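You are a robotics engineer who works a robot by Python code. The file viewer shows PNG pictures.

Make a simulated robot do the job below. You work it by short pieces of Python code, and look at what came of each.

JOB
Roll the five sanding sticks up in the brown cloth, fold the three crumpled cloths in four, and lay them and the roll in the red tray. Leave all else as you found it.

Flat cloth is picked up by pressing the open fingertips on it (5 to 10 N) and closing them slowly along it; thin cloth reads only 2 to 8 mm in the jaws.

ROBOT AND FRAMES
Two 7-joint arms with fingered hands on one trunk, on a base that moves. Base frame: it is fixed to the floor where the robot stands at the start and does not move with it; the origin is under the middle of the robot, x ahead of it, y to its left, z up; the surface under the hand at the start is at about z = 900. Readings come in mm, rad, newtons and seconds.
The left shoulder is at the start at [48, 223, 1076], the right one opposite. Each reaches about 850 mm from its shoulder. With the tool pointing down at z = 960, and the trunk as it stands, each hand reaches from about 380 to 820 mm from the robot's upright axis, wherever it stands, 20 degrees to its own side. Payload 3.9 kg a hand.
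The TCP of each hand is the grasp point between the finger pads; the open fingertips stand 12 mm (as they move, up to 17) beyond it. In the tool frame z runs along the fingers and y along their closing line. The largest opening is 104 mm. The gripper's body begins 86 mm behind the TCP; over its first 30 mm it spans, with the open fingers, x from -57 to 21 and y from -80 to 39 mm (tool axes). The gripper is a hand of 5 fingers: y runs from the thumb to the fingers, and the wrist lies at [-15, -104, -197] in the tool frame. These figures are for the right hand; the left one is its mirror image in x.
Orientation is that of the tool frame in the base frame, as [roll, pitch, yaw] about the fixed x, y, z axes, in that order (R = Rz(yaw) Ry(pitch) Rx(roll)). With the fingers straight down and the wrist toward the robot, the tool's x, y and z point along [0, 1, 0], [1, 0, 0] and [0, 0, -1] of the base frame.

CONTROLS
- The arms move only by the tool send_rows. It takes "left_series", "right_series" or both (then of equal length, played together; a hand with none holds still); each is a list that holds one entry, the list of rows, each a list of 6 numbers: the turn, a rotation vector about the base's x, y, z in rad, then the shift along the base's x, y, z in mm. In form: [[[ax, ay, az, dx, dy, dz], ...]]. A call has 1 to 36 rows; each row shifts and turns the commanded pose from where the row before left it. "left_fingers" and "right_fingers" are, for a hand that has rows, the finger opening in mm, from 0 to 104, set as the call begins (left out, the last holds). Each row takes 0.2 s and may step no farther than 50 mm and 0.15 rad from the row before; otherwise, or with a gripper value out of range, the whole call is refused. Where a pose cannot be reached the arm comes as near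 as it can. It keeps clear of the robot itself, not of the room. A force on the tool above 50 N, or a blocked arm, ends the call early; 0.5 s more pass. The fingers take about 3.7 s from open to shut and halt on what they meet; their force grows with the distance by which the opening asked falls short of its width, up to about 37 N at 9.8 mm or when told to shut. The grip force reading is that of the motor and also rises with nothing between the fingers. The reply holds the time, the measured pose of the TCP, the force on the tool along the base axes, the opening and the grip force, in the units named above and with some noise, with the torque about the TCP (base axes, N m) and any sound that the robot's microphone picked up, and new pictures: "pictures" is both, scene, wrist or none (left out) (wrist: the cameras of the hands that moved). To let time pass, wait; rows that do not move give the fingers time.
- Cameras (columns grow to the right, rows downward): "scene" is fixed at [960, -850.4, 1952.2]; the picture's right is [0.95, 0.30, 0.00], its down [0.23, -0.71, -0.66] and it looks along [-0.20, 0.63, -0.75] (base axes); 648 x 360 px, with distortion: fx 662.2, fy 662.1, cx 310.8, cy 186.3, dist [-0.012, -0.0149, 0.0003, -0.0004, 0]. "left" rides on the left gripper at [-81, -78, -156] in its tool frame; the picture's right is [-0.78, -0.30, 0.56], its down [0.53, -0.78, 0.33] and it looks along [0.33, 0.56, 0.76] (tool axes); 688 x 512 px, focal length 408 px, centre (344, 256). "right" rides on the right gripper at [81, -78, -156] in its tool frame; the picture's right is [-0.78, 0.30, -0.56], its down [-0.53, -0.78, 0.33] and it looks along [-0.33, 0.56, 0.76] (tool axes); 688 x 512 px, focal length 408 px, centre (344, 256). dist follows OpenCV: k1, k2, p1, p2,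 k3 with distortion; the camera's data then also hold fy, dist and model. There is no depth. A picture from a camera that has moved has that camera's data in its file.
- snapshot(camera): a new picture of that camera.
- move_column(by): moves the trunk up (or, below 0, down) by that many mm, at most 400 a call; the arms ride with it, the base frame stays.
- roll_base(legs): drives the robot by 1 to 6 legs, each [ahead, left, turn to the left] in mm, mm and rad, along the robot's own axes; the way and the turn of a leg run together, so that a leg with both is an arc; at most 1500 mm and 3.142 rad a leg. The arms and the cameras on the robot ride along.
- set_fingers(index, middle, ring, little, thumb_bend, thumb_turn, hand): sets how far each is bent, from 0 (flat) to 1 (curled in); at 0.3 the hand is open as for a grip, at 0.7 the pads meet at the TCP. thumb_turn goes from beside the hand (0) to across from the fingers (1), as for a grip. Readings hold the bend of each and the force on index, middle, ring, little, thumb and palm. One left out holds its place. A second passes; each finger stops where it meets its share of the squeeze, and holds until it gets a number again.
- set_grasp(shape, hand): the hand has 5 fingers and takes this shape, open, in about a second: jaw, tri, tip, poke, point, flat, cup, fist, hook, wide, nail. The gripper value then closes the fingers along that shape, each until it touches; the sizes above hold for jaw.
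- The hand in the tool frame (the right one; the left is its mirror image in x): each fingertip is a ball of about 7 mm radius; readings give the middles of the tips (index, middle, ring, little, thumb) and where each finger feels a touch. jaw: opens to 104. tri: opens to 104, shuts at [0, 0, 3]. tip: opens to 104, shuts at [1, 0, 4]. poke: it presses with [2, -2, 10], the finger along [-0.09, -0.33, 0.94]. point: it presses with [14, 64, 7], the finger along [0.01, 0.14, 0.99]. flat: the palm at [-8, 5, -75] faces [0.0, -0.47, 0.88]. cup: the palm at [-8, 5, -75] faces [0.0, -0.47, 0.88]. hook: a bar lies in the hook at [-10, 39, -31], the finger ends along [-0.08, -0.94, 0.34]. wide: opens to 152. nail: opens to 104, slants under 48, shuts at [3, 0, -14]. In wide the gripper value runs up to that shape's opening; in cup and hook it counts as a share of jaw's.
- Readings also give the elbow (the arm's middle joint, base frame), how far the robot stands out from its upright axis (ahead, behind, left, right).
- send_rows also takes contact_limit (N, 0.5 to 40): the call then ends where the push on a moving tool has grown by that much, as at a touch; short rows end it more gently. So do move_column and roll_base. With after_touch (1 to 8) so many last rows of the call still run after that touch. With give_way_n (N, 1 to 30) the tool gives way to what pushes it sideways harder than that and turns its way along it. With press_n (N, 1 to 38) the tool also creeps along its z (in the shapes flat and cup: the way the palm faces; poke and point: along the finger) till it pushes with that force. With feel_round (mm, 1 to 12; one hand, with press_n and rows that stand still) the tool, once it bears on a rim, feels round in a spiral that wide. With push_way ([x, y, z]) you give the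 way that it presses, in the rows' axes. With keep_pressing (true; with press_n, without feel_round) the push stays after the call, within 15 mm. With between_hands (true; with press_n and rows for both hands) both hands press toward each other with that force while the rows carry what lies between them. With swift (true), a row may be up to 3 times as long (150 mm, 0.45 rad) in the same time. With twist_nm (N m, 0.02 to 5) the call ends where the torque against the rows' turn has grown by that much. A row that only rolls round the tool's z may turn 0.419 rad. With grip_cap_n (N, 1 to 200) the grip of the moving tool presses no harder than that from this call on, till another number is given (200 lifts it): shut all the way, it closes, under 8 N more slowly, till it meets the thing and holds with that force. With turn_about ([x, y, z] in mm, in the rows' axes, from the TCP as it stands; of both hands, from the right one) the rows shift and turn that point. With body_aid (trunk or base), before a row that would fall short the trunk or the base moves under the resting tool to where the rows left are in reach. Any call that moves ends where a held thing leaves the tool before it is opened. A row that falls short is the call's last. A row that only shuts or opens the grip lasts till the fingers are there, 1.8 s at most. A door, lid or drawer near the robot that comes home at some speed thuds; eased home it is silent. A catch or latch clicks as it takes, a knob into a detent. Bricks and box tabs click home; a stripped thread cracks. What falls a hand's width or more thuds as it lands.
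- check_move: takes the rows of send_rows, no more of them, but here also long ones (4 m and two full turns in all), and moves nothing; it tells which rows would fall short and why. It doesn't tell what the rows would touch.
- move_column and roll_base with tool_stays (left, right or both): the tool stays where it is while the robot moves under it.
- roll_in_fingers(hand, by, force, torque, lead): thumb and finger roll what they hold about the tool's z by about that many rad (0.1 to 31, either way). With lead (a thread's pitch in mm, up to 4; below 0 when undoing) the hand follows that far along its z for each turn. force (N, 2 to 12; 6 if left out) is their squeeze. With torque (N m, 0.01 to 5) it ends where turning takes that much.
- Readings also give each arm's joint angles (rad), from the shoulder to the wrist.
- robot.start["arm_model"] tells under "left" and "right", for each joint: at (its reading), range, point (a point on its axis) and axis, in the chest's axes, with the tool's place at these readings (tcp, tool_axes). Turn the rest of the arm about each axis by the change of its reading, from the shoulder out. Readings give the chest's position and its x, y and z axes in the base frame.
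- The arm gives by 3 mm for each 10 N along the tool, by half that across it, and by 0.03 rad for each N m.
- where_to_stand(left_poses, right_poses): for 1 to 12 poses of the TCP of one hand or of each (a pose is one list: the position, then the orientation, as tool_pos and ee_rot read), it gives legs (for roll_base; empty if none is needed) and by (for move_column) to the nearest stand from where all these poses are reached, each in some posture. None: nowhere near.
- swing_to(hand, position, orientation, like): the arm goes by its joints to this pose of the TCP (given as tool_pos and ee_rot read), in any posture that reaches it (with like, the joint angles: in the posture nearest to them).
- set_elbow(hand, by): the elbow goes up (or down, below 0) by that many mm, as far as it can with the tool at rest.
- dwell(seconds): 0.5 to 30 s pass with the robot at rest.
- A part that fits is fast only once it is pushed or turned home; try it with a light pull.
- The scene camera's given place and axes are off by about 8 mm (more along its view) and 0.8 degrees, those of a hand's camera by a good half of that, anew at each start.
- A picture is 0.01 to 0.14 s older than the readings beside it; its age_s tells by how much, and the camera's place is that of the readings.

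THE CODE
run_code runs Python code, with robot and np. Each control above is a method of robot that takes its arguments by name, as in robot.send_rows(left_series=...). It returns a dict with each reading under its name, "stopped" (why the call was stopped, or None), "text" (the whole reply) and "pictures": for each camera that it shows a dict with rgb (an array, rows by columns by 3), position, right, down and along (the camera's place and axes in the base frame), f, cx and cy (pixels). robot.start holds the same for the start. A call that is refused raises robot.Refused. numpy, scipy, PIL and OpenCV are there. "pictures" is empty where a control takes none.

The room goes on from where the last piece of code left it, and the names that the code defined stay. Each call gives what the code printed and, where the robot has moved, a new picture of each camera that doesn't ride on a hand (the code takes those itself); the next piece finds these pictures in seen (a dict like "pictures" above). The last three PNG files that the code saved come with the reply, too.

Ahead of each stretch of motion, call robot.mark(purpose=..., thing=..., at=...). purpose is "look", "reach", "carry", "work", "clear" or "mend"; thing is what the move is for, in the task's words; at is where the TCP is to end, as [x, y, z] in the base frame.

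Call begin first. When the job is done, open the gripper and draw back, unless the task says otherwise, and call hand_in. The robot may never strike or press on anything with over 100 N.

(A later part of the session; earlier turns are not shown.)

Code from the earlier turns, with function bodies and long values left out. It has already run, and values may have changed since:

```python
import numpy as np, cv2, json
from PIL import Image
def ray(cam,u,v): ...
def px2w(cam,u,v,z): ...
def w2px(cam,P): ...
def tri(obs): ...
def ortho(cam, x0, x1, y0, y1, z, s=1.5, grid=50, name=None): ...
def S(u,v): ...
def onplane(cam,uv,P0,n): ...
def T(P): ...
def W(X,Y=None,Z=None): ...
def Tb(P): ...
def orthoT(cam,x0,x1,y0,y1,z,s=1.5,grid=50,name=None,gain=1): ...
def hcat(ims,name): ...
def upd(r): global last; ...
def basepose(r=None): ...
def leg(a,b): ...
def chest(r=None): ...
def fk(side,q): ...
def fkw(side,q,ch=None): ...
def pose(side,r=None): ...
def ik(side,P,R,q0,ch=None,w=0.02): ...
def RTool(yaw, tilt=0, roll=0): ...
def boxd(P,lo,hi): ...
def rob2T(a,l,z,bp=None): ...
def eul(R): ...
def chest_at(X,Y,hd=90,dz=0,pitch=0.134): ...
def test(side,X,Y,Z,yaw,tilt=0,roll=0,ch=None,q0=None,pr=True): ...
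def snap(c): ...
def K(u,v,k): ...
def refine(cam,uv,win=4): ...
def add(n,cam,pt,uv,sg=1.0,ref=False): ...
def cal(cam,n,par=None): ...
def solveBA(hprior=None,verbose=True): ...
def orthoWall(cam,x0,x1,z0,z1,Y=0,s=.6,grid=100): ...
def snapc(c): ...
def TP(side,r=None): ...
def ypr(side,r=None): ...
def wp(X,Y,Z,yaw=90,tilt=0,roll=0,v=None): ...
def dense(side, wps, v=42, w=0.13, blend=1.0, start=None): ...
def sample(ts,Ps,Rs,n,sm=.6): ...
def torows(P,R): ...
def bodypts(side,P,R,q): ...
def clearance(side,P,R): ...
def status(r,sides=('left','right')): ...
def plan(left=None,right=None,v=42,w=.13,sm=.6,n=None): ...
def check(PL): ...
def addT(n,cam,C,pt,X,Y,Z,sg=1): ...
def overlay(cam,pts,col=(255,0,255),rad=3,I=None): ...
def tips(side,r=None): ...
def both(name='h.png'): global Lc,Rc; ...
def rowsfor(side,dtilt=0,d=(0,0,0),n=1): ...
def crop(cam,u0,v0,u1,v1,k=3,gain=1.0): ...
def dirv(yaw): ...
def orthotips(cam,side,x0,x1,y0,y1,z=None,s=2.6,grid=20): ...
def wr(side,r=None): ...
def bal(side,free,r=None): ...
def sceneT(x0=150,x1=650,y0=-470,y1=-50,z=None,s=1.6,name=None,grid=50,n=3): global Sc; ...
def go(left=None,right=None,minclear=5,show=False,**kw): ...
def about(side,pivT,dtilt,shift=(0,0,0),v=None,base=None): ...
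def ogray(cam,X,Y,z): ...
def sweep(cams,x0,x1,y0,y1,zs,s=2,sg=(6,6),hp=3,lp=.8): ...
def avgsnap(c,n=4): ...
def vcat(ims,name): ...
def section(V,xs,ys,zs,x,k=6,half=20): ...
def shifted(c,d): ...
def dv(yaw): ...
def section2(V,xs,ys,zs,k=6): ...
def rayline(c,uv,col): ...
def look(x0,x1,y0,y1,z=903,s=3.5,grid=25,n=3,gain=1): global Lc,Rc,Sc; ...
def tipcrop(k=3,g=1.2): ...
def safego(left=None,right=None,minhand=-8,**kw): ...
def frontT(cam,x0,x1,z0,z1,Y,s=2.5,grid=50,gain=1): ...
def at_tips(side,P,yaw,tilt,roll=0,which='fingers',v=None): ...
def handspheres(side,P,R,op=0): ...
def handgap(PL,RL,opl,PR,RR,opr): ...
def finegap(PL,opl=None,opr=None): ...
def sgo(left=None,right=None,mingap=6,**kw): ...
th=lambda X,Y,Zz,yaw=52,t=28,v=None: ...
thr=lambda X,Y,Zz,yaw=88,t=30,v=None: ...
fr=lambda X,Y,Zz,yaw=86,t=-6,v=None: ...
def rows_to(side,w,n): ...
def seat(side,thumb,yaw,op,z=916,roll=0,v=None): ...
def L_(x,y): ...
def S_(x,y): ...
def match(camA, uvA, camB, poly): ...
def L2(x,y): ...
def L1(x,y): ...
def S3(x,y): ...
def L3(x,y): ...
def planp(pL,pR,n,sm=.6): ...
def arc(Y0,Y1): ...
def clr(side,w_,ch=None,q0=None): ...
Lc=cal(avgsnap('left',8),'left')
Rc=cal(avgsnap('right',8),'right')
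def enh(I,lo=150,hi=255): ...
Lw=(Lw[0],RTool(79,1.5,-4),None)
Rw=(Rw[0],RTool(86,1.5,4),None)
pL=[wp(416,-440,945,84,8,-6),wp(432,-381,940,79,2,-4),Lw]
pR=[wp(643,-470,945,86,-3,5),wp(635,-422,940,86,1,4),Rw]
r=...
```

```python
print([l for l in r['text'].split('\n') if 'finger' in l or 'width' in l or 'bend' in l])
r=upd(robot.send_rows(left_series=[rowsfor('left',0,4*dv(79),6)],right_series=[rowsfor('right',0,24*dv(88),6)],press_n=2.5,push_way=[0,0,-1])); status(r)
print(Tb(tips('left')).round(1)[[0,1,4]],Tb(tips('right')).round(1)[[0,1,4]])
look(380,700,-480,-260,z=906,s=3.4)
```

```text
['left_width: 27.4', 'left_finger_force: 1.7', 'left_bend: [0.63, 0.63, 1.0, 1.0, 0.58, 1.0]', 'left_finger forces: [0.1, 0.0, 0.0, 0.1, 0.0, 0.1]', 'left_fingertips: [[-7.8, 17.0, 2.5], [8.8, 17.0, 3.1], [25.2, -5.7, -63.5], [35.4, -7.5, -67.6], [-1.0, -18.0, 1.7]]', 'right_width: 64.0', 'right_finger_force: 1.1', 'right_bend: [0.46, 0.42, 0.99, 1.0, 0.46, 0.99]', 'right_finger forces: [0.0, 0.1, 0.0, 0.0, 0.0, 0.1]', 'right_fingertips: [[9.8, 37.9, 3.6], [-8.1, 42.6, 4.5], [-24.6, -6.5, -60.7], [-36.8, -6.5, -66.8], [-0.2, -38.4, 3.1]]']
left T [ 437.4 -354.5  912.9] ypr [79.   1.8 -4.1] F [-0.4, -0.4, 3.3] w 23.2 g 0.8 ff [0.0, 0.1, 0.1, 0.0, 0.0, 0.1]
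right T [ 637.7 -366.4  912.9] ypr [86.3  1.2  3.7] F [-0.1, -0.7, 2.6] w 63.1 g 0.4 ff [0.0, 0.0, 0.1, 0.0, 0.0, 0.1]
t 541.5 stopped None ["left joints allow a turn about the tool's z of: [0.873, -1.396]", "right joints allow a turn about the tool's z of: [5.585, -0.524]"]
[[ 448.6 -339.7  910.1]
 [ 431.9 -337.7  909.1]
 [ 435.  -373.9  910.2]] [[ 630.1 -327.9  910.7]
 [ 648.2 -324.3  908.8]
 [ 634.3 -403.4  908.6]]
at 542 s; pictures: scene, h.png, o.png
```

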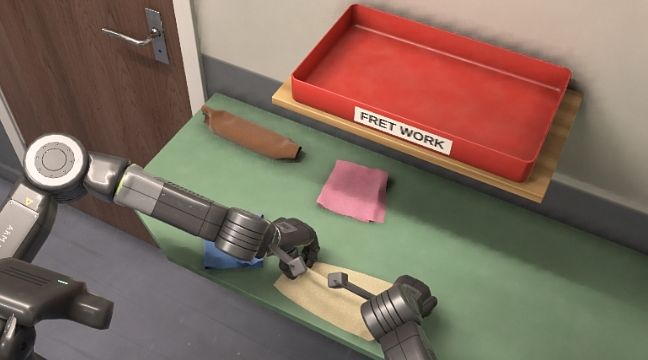

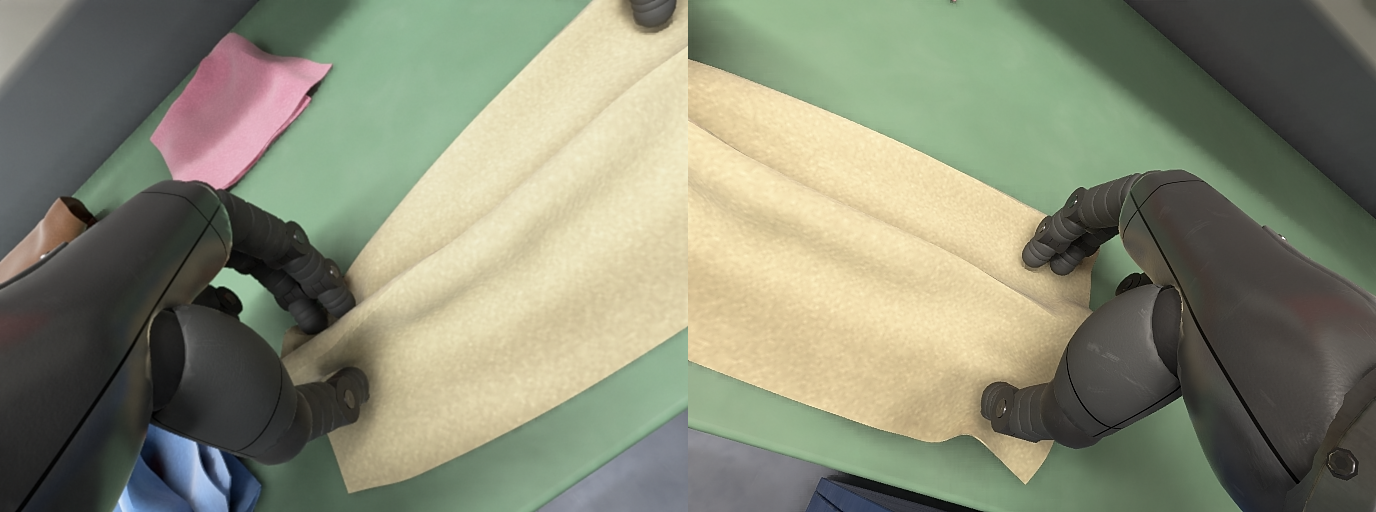

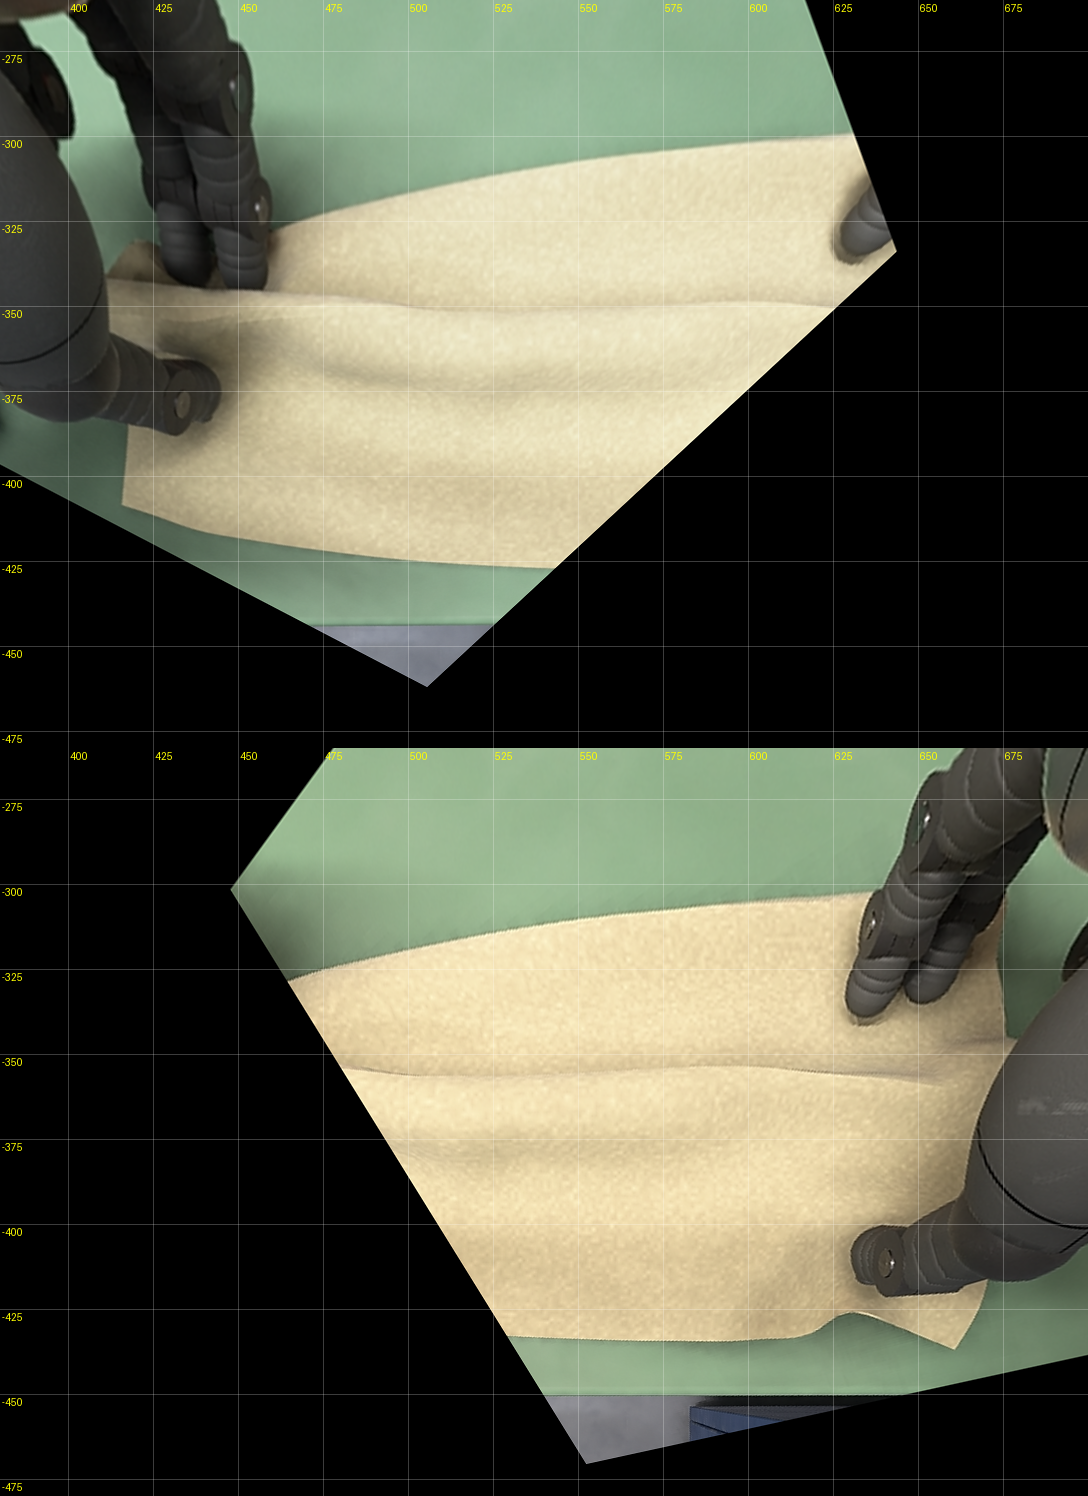

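```python
pL=[wp(437,-356,935,80,2,-4),wp(424,-400,950,88,4,-4)]; pR=[wp(638,-368,935,87,1,4),wp(652,-420,950,90,2,4)]
go(left=pL,right=pR,dry=True)
r=sgo(left=pL,right=pR,lf=34,rf=34,v=14,w=.08)
Lc=cal(avgsnap('left',2),'left'); Rc=cal(avgsnap('right',2),'right')
look(380,700,-470,-270,z=906,s=3.4,n=5)
sceneT(360,720,-470,-260,s=3.6,name='s.png',grid=25,n=8);
```

```text
left rows 4 near {} ikerr 0.0 q [ 2.17  0.11 -1.87  1.77 -1.9   1.24 -1.38]
right rows 4 near {'wallbox': (27, 'elbow', 4)} ikerr 0.0 q [ 2.15  1.34 -1.84  2.13 -1.87  1.14 -2.25]
hands apart (9, 'cam', 'cam', 0)
every row is in reach
left fingertips at the last pose, as now bent (base frame): [[726.0, -209.0, 946.0], [709.0, -206.0, 945.0], [684.0, -227.0, 1003.0], [672.0, -226.0, 1008.0], [711.0, -244.0, 945.0]]
right fingertips at the last pose, as now bent (base frame): [[932.0, -247.0, 947.0], [950.0, -245.0, 946.0], [961.0, -300.0, 1004.0], [972.0, -304.0, 1009.0], [927.0, -322.0, 945.0]]
left T [ 436.1 -360.6  932.1] ypr [80.   2.1 -3.7] F [-0.5, 0.4, -0.9] w 32.9 g 0.0 ff [0.0, 0.0, 0.0, 0.0, 0.0, 0.0]
right T [ 639.  -374.1  934.4] ypr [87.1  1.4  3.9] F [0.1, 0.5, -0.2] w 33.1 g 0.0 ff [0.0, 0.0, 0.0, 0.0, 0.1, 0.1]
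t 542.5 stopped stopped in row 4 (right hand): the held thing left the tool; the commanded pose is now the measured one ["left joints allow a turn about the tool's z of: [0.873, -1.396]", "right joints allow a turn about the tool's z of: [5.585, -0.524]", 'stopped in row 4 (right hand): the held thing left the tool; the commanded pose is now the measured one']
at 542 s; pictures: scene, h.png, o.png, s.png
```

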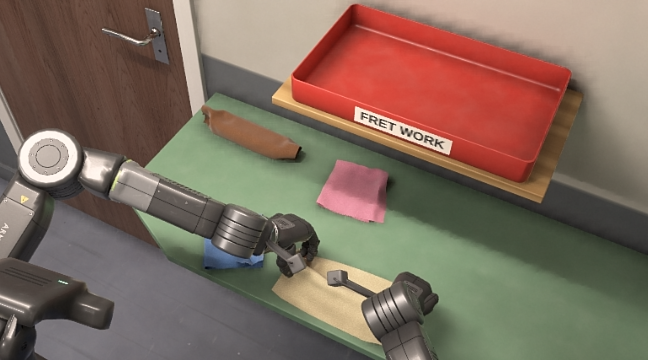

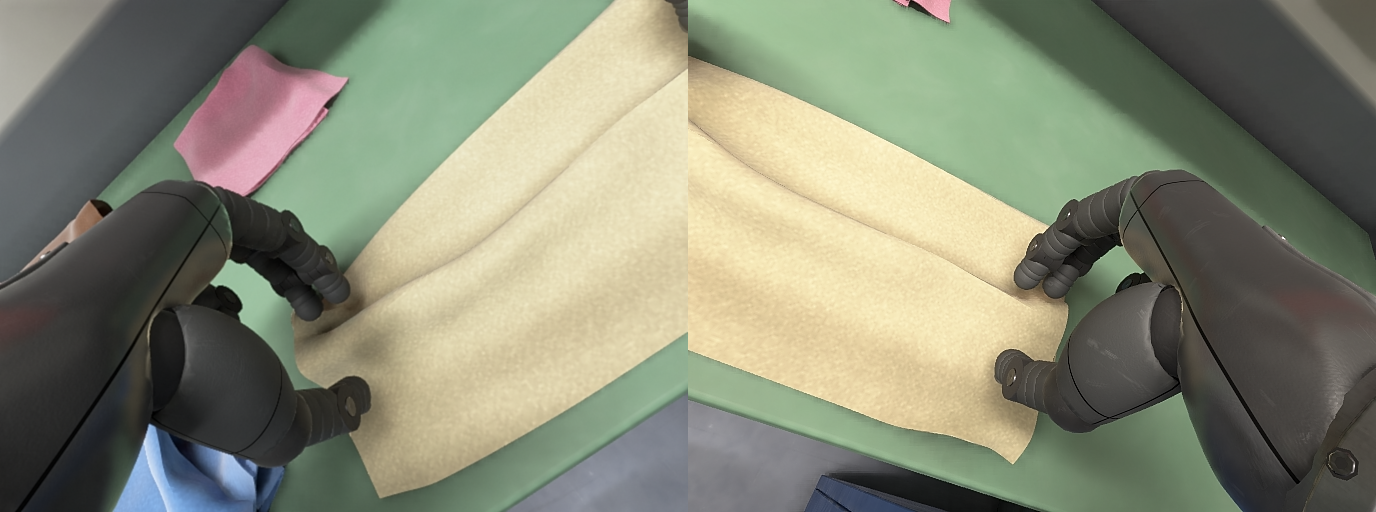

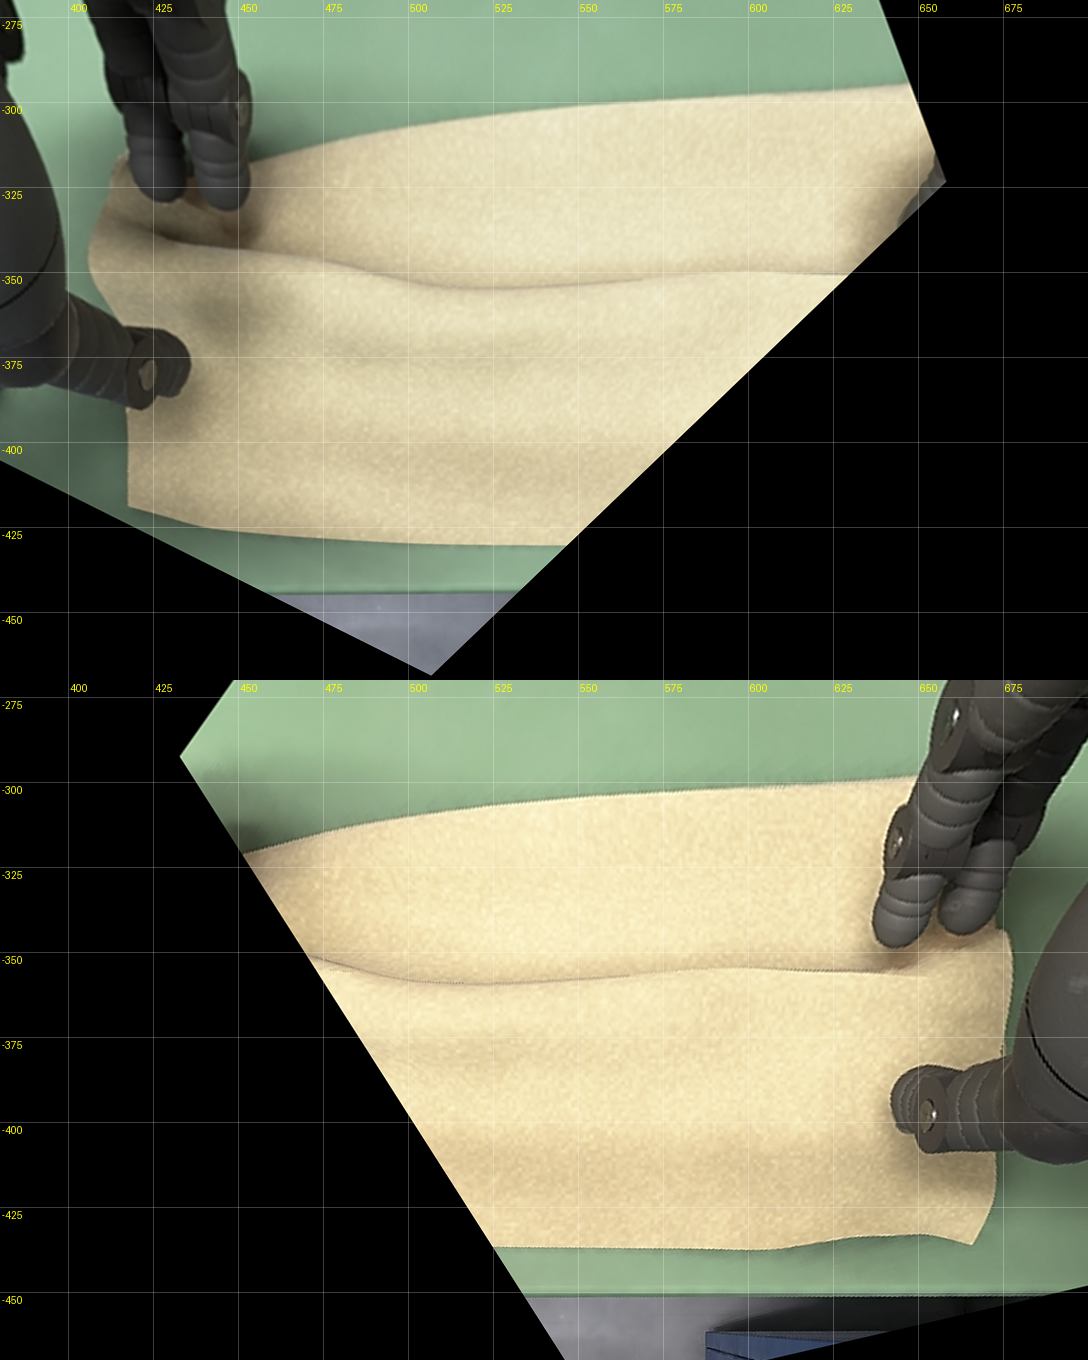

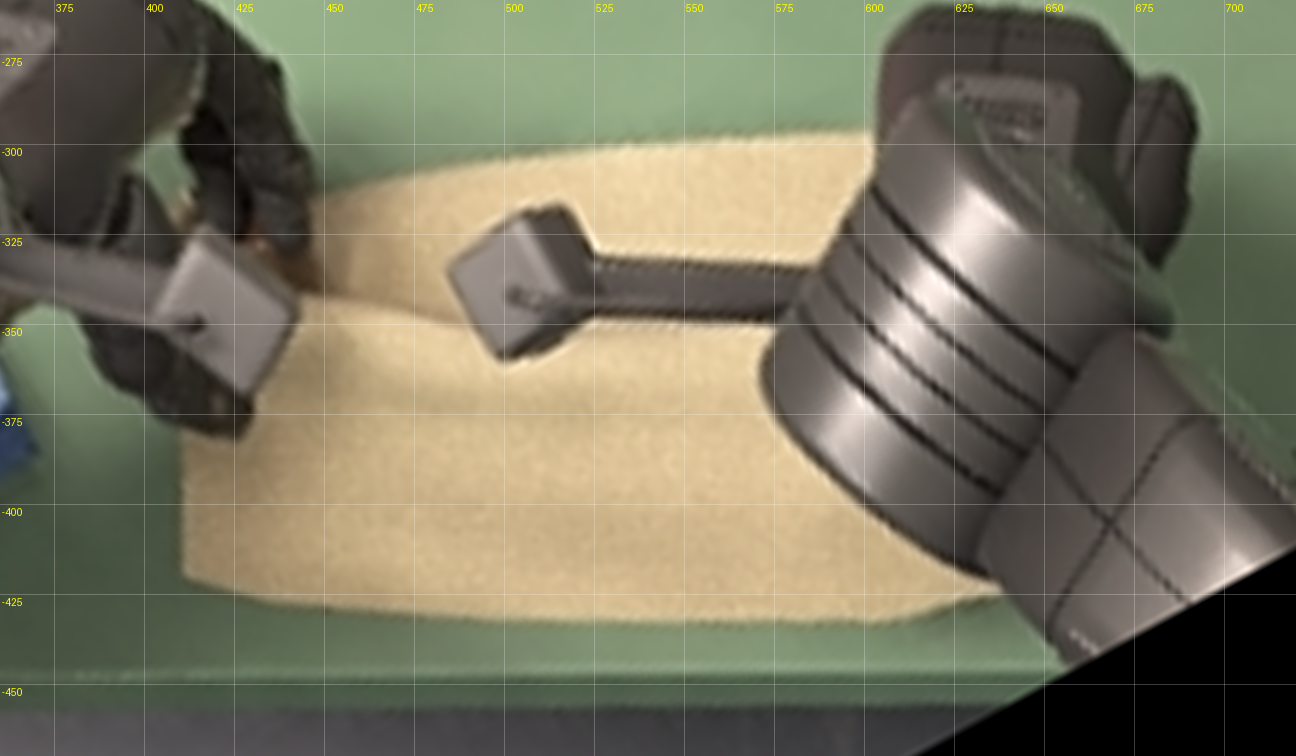

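```python
Lw=seat('left',(426,-417),88,28,z=916); Rw=seat('right',(652,-426),90,28,z=916)
Lw=(Lw[0],RTool(88,3,-2),None); Rw=(Rw[0],RTool(90,3,2),None)
pL=[wp(428,-392,934,87,3,-2),Lw]; pR=[wp(651,-402,934,90,3,2),Rw]
go(left=pL,right=pR,dry=True)
robot.mark(purpose='mend',thing='yellow cloth',at=Lw[0].tolist())
r=sgo(left=pL,right=pR,lf=28,rf=28,v=14,quiet=True)
r=upd(robot.send_rows(left_series=[[[0.]*6]*4],right_series=[[[0.]*6]*4],press_n=7,push_way=[0,0,-1])); status(r)
print(Tb(tips('left')).round(1)[[0,1,4]],Tb(tips('right')).round(1)[[0,1,4]])
both(); both(); tipcrop()
```

```text
left rows 4 near {} ikerr 0.0 q [ 2.11  0.07 -1.91  1.74 -1.94  1.23 -1.37]
right rows 4 near {'wallbox': (30, 'elbow', 4)} ikerr 0.0 q [ 2.07  1.31 -1.89  2.12 -2.    1.07 -2.19]
hands apart (11, 'cam', 'cam', 0)
every row is in reach
left fingertips at the last pose, as now bent (base frame): [[731.0, -197.0, 913.0], [715.0, -193.0, 913.0], [689.0, -223.0, 970.0], [678.0, -222.0, 976.0], [712.0, -243.0, 911.0]]
right fingertips at the last pose, as now bent (base frame): [[932.0, -245.0, 914.0], [951.0, -244.0, 913.0], [961.0, -286.0, 971.0], [972.0, -288.0, 976.0], [933.0, -292.0, 912.0]]
left T [ 426.7 -396.2  913.4] ypr [87.8  3.1 -1.8] F [-1.0, 0.7, 7.4] w 29.1 g 0.1 ff [0.0, 0.0, 0.0, 0.0, 0.2, 0.0]
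right T [ 651.6 -404.7  913.6] ypr [89.9  3.1  1.9] F [0.7, -1.3, 8.6] w 27.1 g 0.1 ff [0.0, 0.0, 0.0, 0.0, 1.0, 0.1]
t 545.5 stopped None ["left joints allow a turn about the tool's z of: [1.047, -1.571]", "right joints allow a turn about the tool's z of: [5.585, -0.349]"]
[[ 436.2 -375.5  912.4]
 [ 418.6 -374.9  910.5]
 [ 425.9 -416.2  908.9]] [[ 642.9 -383.2  911.8]
 [ 660.1 -384.   910.1]
 [ 652.5 -425.1  909.4]]
at 546 s; pictures: scene, h.png, c.png
```

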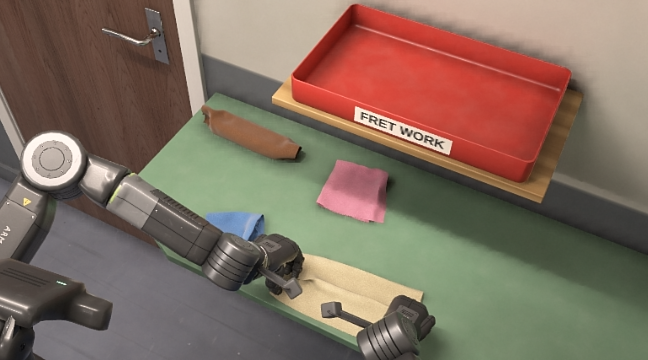

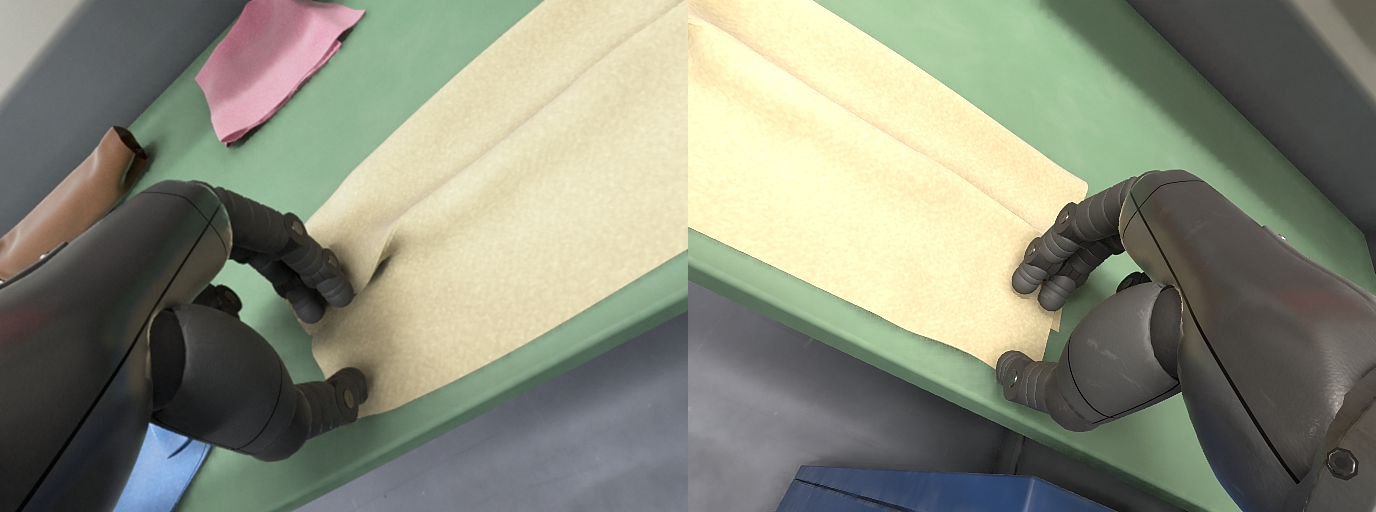

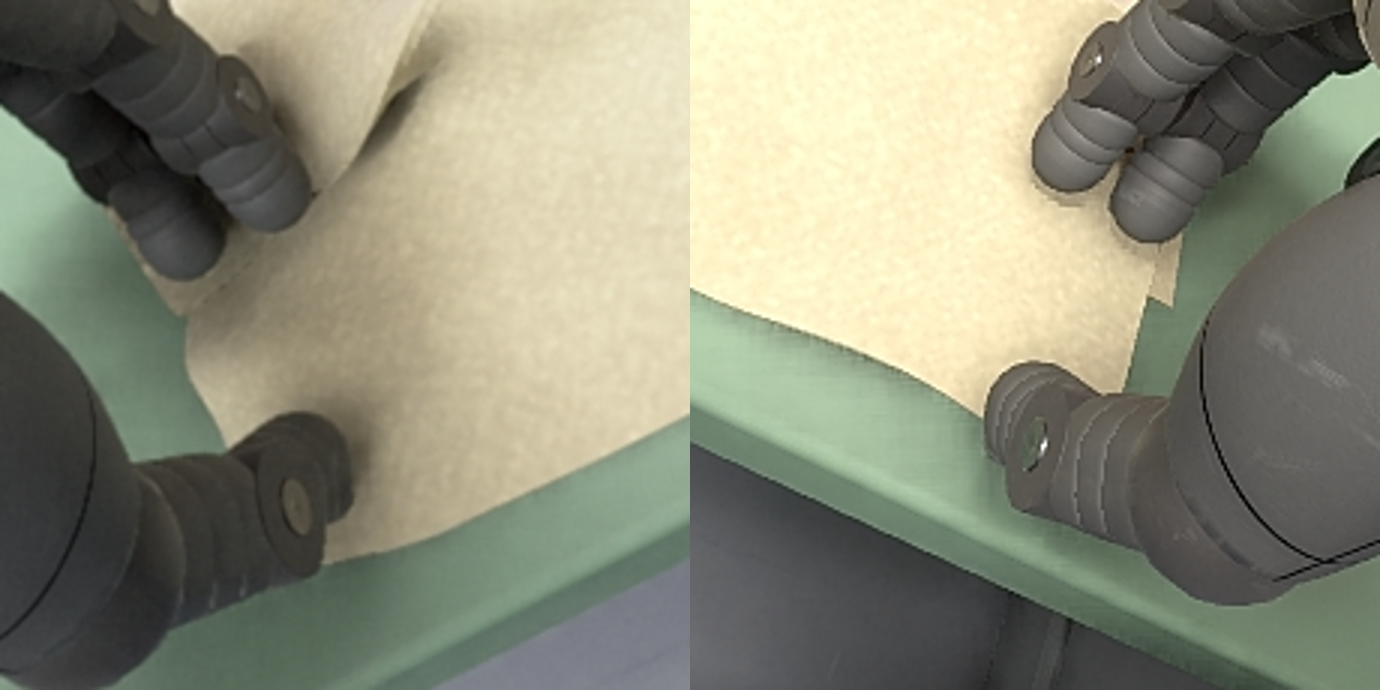

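```python
Lc=cal(avgsnap('left',8),'left')
hcat([orthoT(Lc,390,520,-445,-295,905,s=7,grid=10),crop(Lc,270,170,430,430,4,0.7)],'o.png')
```

```text
at 546 s; pictures: o.png
```

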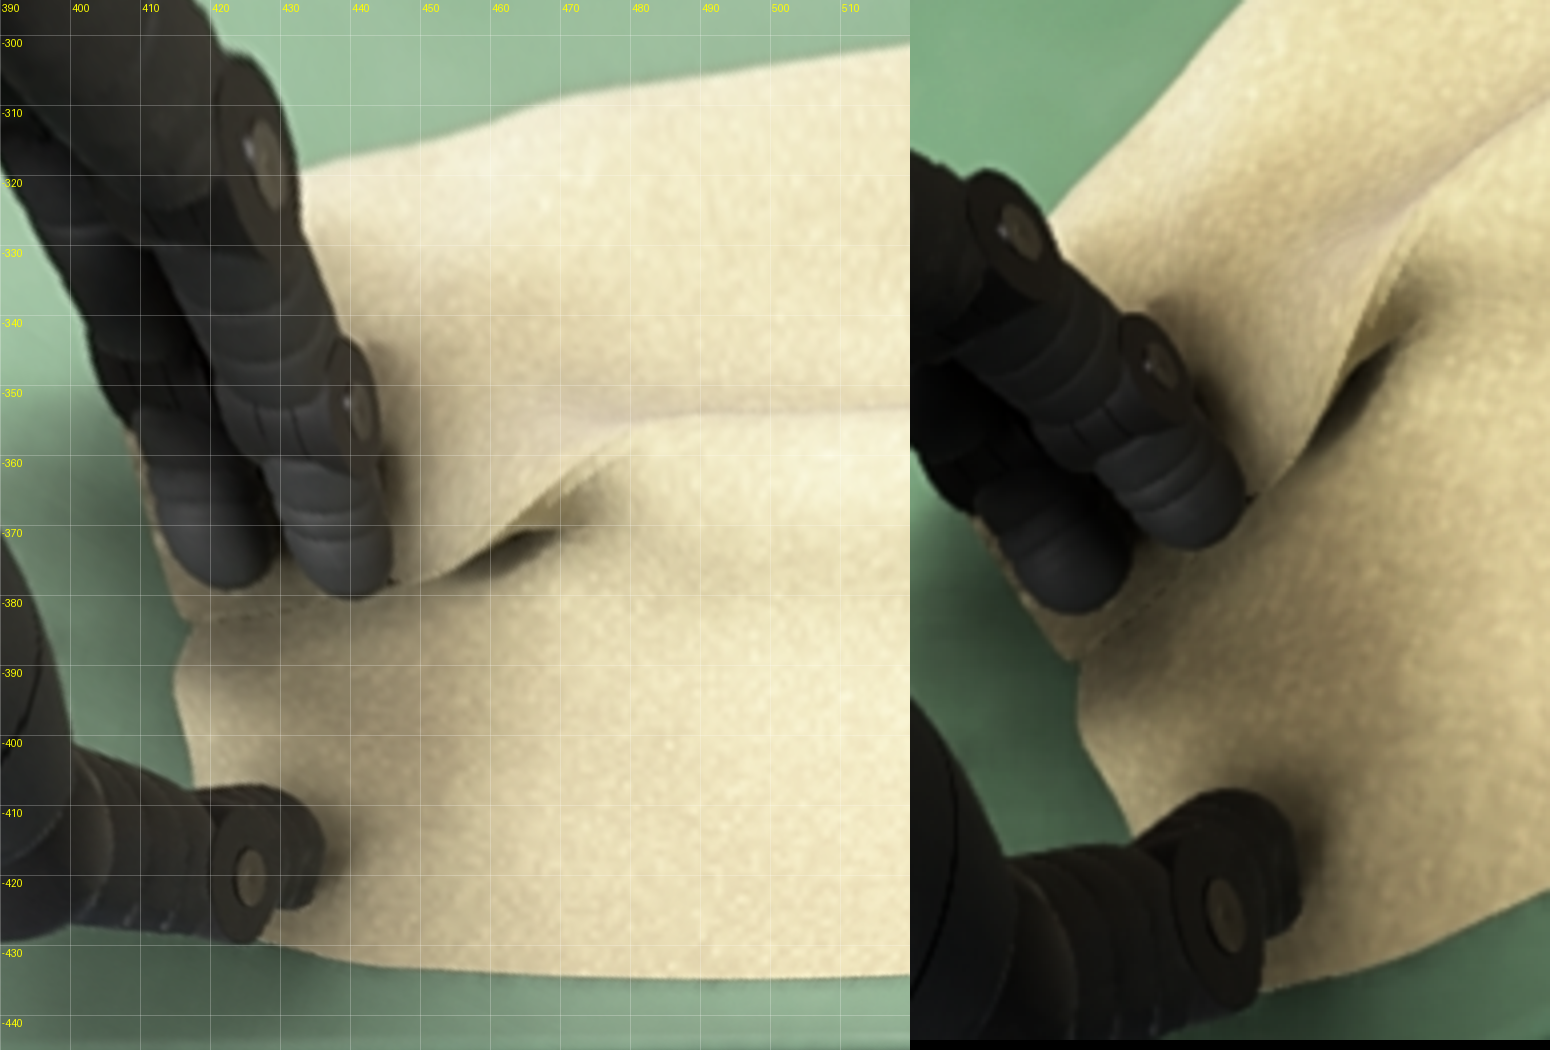

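```python
Lw=seat('left',(427,-426),86,25,z=915); Lw=(Lw[0],RTool(86,3,-2),None)
r=sgo(left=[wp(427,-393,930,87,3,-2),wp(428,-406,930,86,3,-2),Lw],lf=25,v=12,quiet=True)
r=upd(robot.send_rows(left_series=[[[0.]*6]*3],press_n=7,push_way=[0,0,-1])); status(r)
print(Tb(tips('left')).round(1)[[0,1,4]])
Lc=cal(avgsnap('left',2),'left'); Lc=cal(avgsnap('left',6),'left')
hcat([orthoT(Lc,390,520,-445,-295,905,s=7,grid=10),crop(Lc,270,170,430,430,4,0.7)],'o.png')
```

```text
left T [ 427.8 -404.7  916.2] ypr [86.   2.6 -2.1] F [-0.7, 0.9, -0.7] w 24.8 g 0.1 ff [0.0, 0.0, 0.1, 0.0, 0.0, 0.0]
right T [ 652.1 -403.   914.2] ypr [89.9  2.9  1.9] F [0.5, -0.2, 1.9] w 25.9 g 0.2 ff [0.0, 0.0, 0.1, 0.1, 0.1, 0.1]
t 547.7 stopped stopped in row 5 (left hand): the held thing left the tool; the commanded pose is now the measured one ["left joints allow a turn about the tool's z of: [1.047, -1.745]", 'stopped in row 5 (left hand): the held thing left the tool; the commanded pose is now the measured one']
left T [ 428.  -405.3  913. ] ypr [86.1  2.7 -2.2] F [-1.5, 0.3, 9.6] w 24.4 g 0.1 ff [0.0, 0.0, 0.0, 0.1, 1.2, 0.0]
right T [ 652.  -403.9  913.4] ypr [89.9  3.   2. ] F [0.0, -0.1, 0.9] w 28.8 g 0.0 ff [0.0, 0.0, 0.0, 0.0, 0.0, 0.0]
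t 548.8 stopped None ["left joints allow a turn about the tool's z of: [1.047, -1.745]"]
[[ 438.7 -386.5  910.5]
 [ 419.9 -386.   909.3]
 [ 425.2 -424.3  908.8]]
at 549 s; pictures: scene, o.png
```

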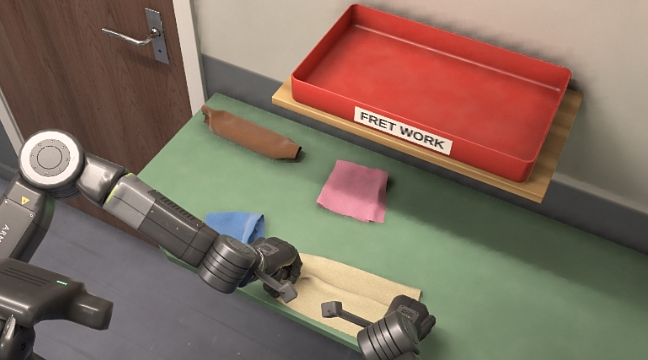

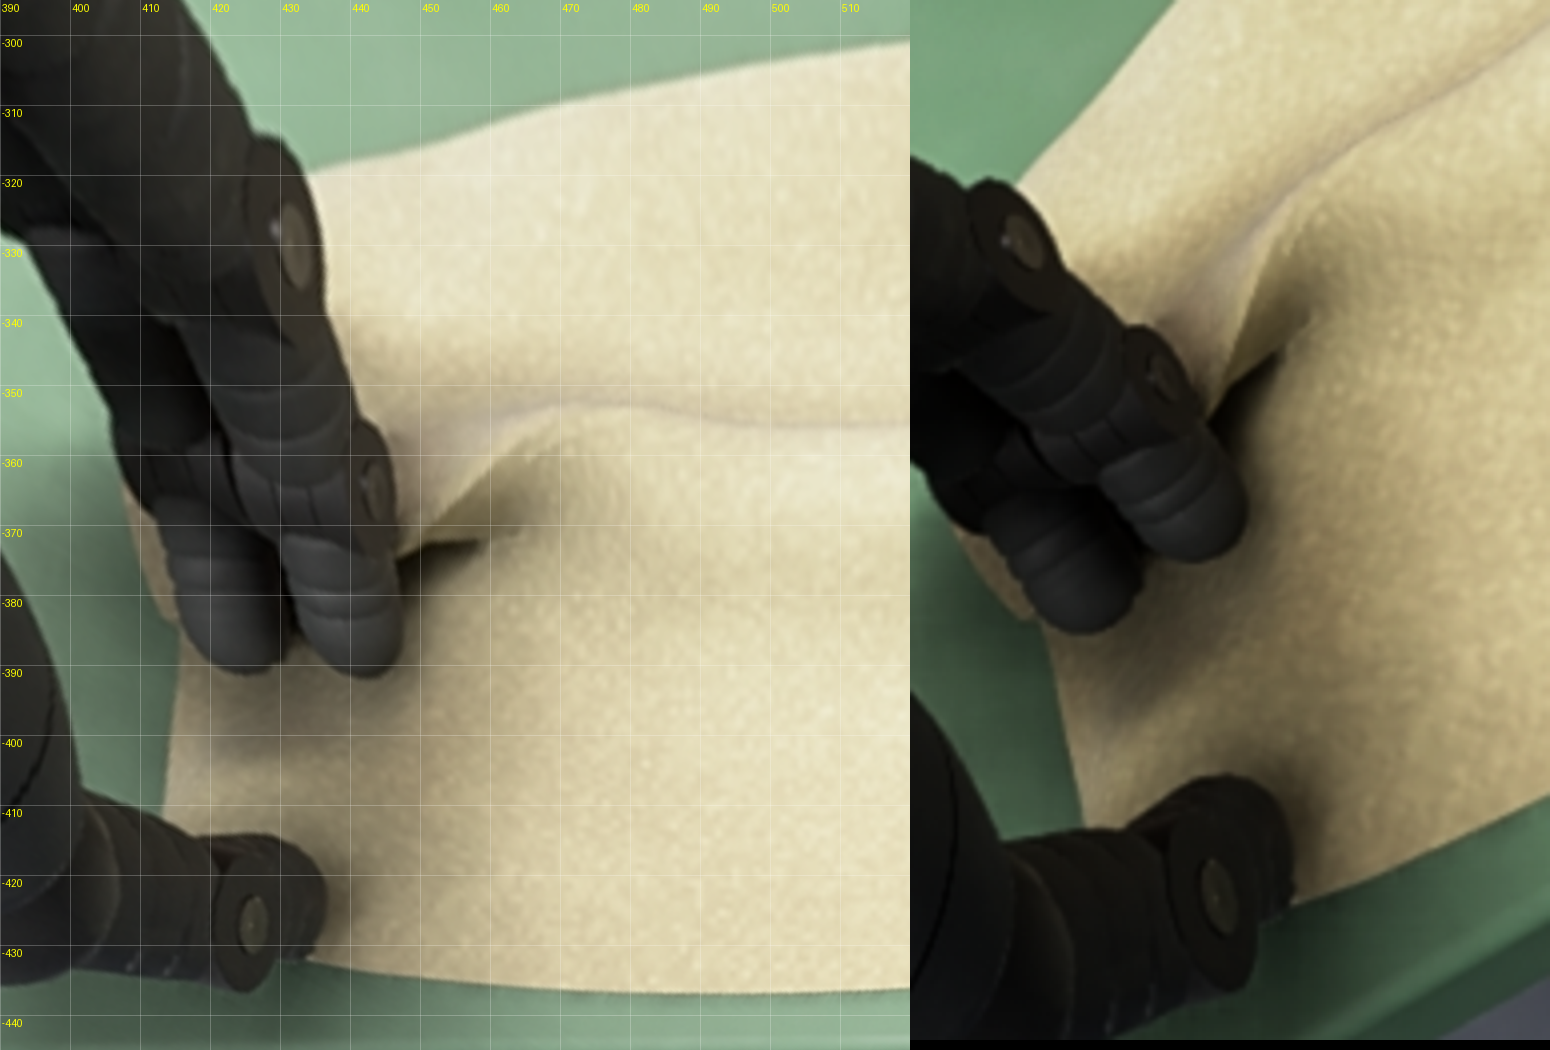

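```python
r=upd(robot.send_rows(left_series=[[[0.]*6]*3],right_series=[[[0.]*6]*3],press_n=7,push_way=[0,0,-1])); status(r)
r=upd(robot.send_rows(left_series=[rowsfor('left',0,6*dv(86),6)+[[0.]*6]*3],right_series=[rowsfor('right',0,7*dv(90),6)+[[0.]*6]*3],left_fingers=0,right_fingers=0,press_n=7,push_way=[0,0,-1],grip_cap_n=22)); status(r)
both(); both(); tipcrop()
```

```text
left T [ 427.6 -405.   913.4] ypr [86.1  2.6 -2.2] F [-1.7, 1.3, 7.1] w 23.6 g 0.1 ff [0.0, 0.0, 0.0, 0.1, 0.4, 0.1]
right T [ 651.  -403.8  913.7] ypr [89.9  3.1  2. ] F [-0.1, -0.7, 8.6] w 26.8 g 0.0 ff [0.0, 0.0, 0.0, 0.1, 0.8, 0.1]
t 549.6 stopped None ["left joints allow a turn about the tool's z of: [1.047, -1.745]", "right joints allow a turn about the tool's z of: [5.585, -0.349]"]
left T [ 429.  -398.7  913.2] ypr [86.1  2.8 -2.2] F [0.6, 0.2, 6.3] w 0.0 g 21.8 ff [0.1, 0.1, 0.1, 0.0, 0.1, 0.1]
right T [ 651.5 -396.9  912.2] ypr [89.9  3.2  1.9] F [-0.5, -0.2, 5.4] w 0.0 g 21.8 ff [0.0, 0.0, 0.0, 0.1, 0.0, 0.0]
t 551.9 stopped None ["left joints allow a turn about the tool's z of: [1.047, -1.745]", "right joints allow a turn about the tool's z of: [5.585, -0.349]"]
at 552 s; pictures: scene, h.png, c.png
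```

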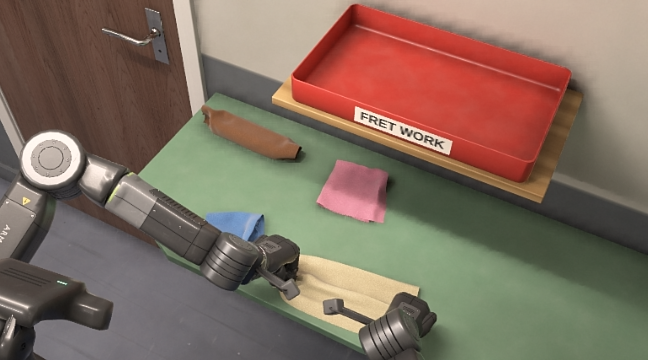

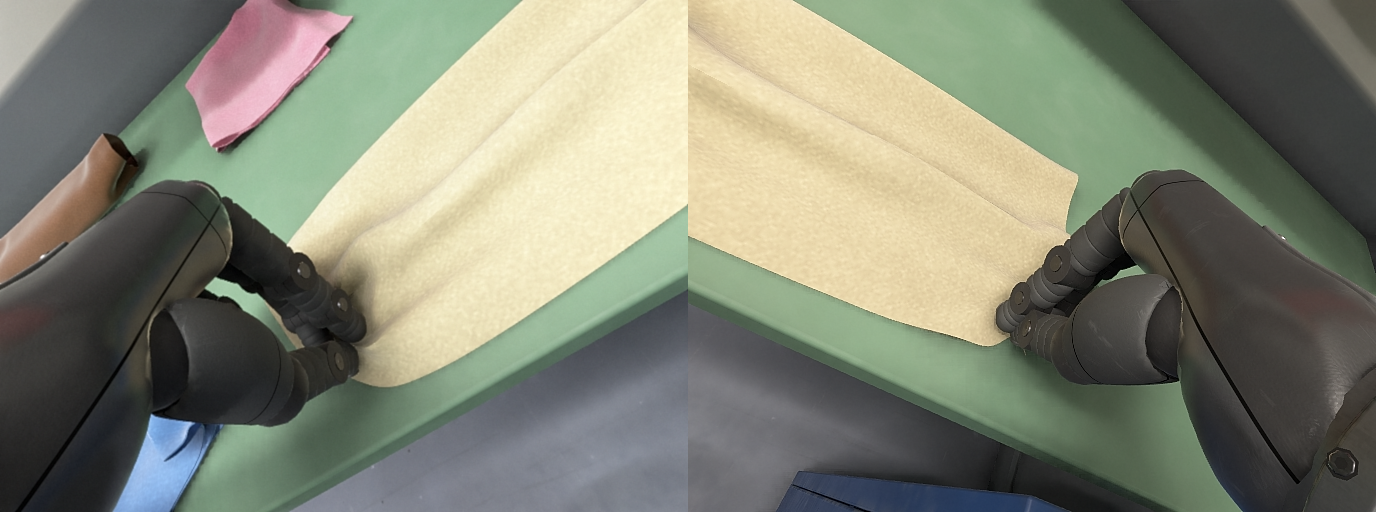

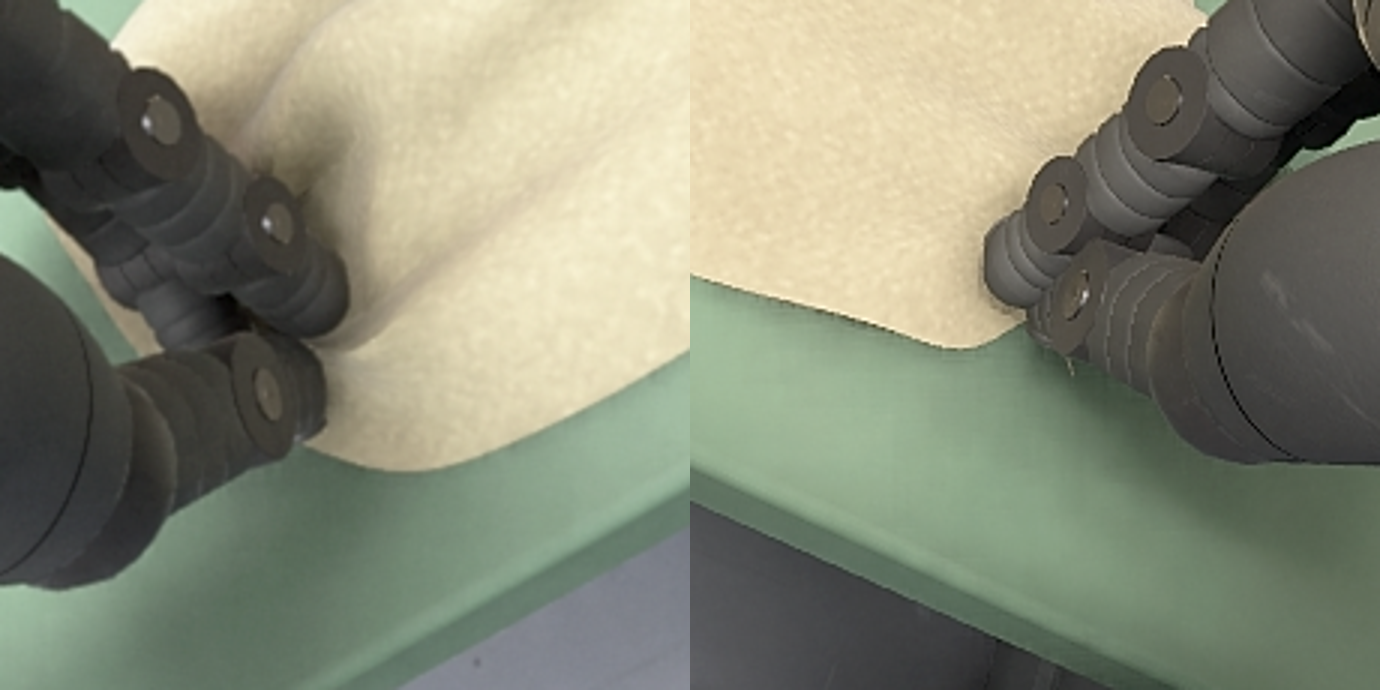

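```python
r=sgo(left=[wp(429,-397,930,87,5,-4),wp(428,-375,985,88,12,-8)],right=[wp(651,-396,930,90,5,3),wp(650,-375,985,90,12,6)],v=18,w=.08)
both(); both()
sceneT(360,720,-470,-230,s=3.6,name='s.png',grid=25,n=6);
```

```text
left T [ 427.2 -374.7  981.4] ypr [88.2 12.1 -7.9] F [-0.9, 1.1, -0.8] w 0.0 g 22.1 ff [0.0, 0.0, 0.0, 0.0, 0.0, 0.0]
right T [ 650.6 -374.3  981.9] ypr [89.9 11.8  5.8] F [0.3, 0.2, 0.0] w 0.0 g 3.7 ff [0.0, 0.1, 0.0, 0.1, 0.1, 0.0]
t 553.9 stopped None ["left joints allow a turn about the tool's z of: [1.047, -2.094]", "right joints allow a turn about the tool's z of: [5.585, -0.349]"]
at 555 s; pictures: scene, h.png, s.png
```

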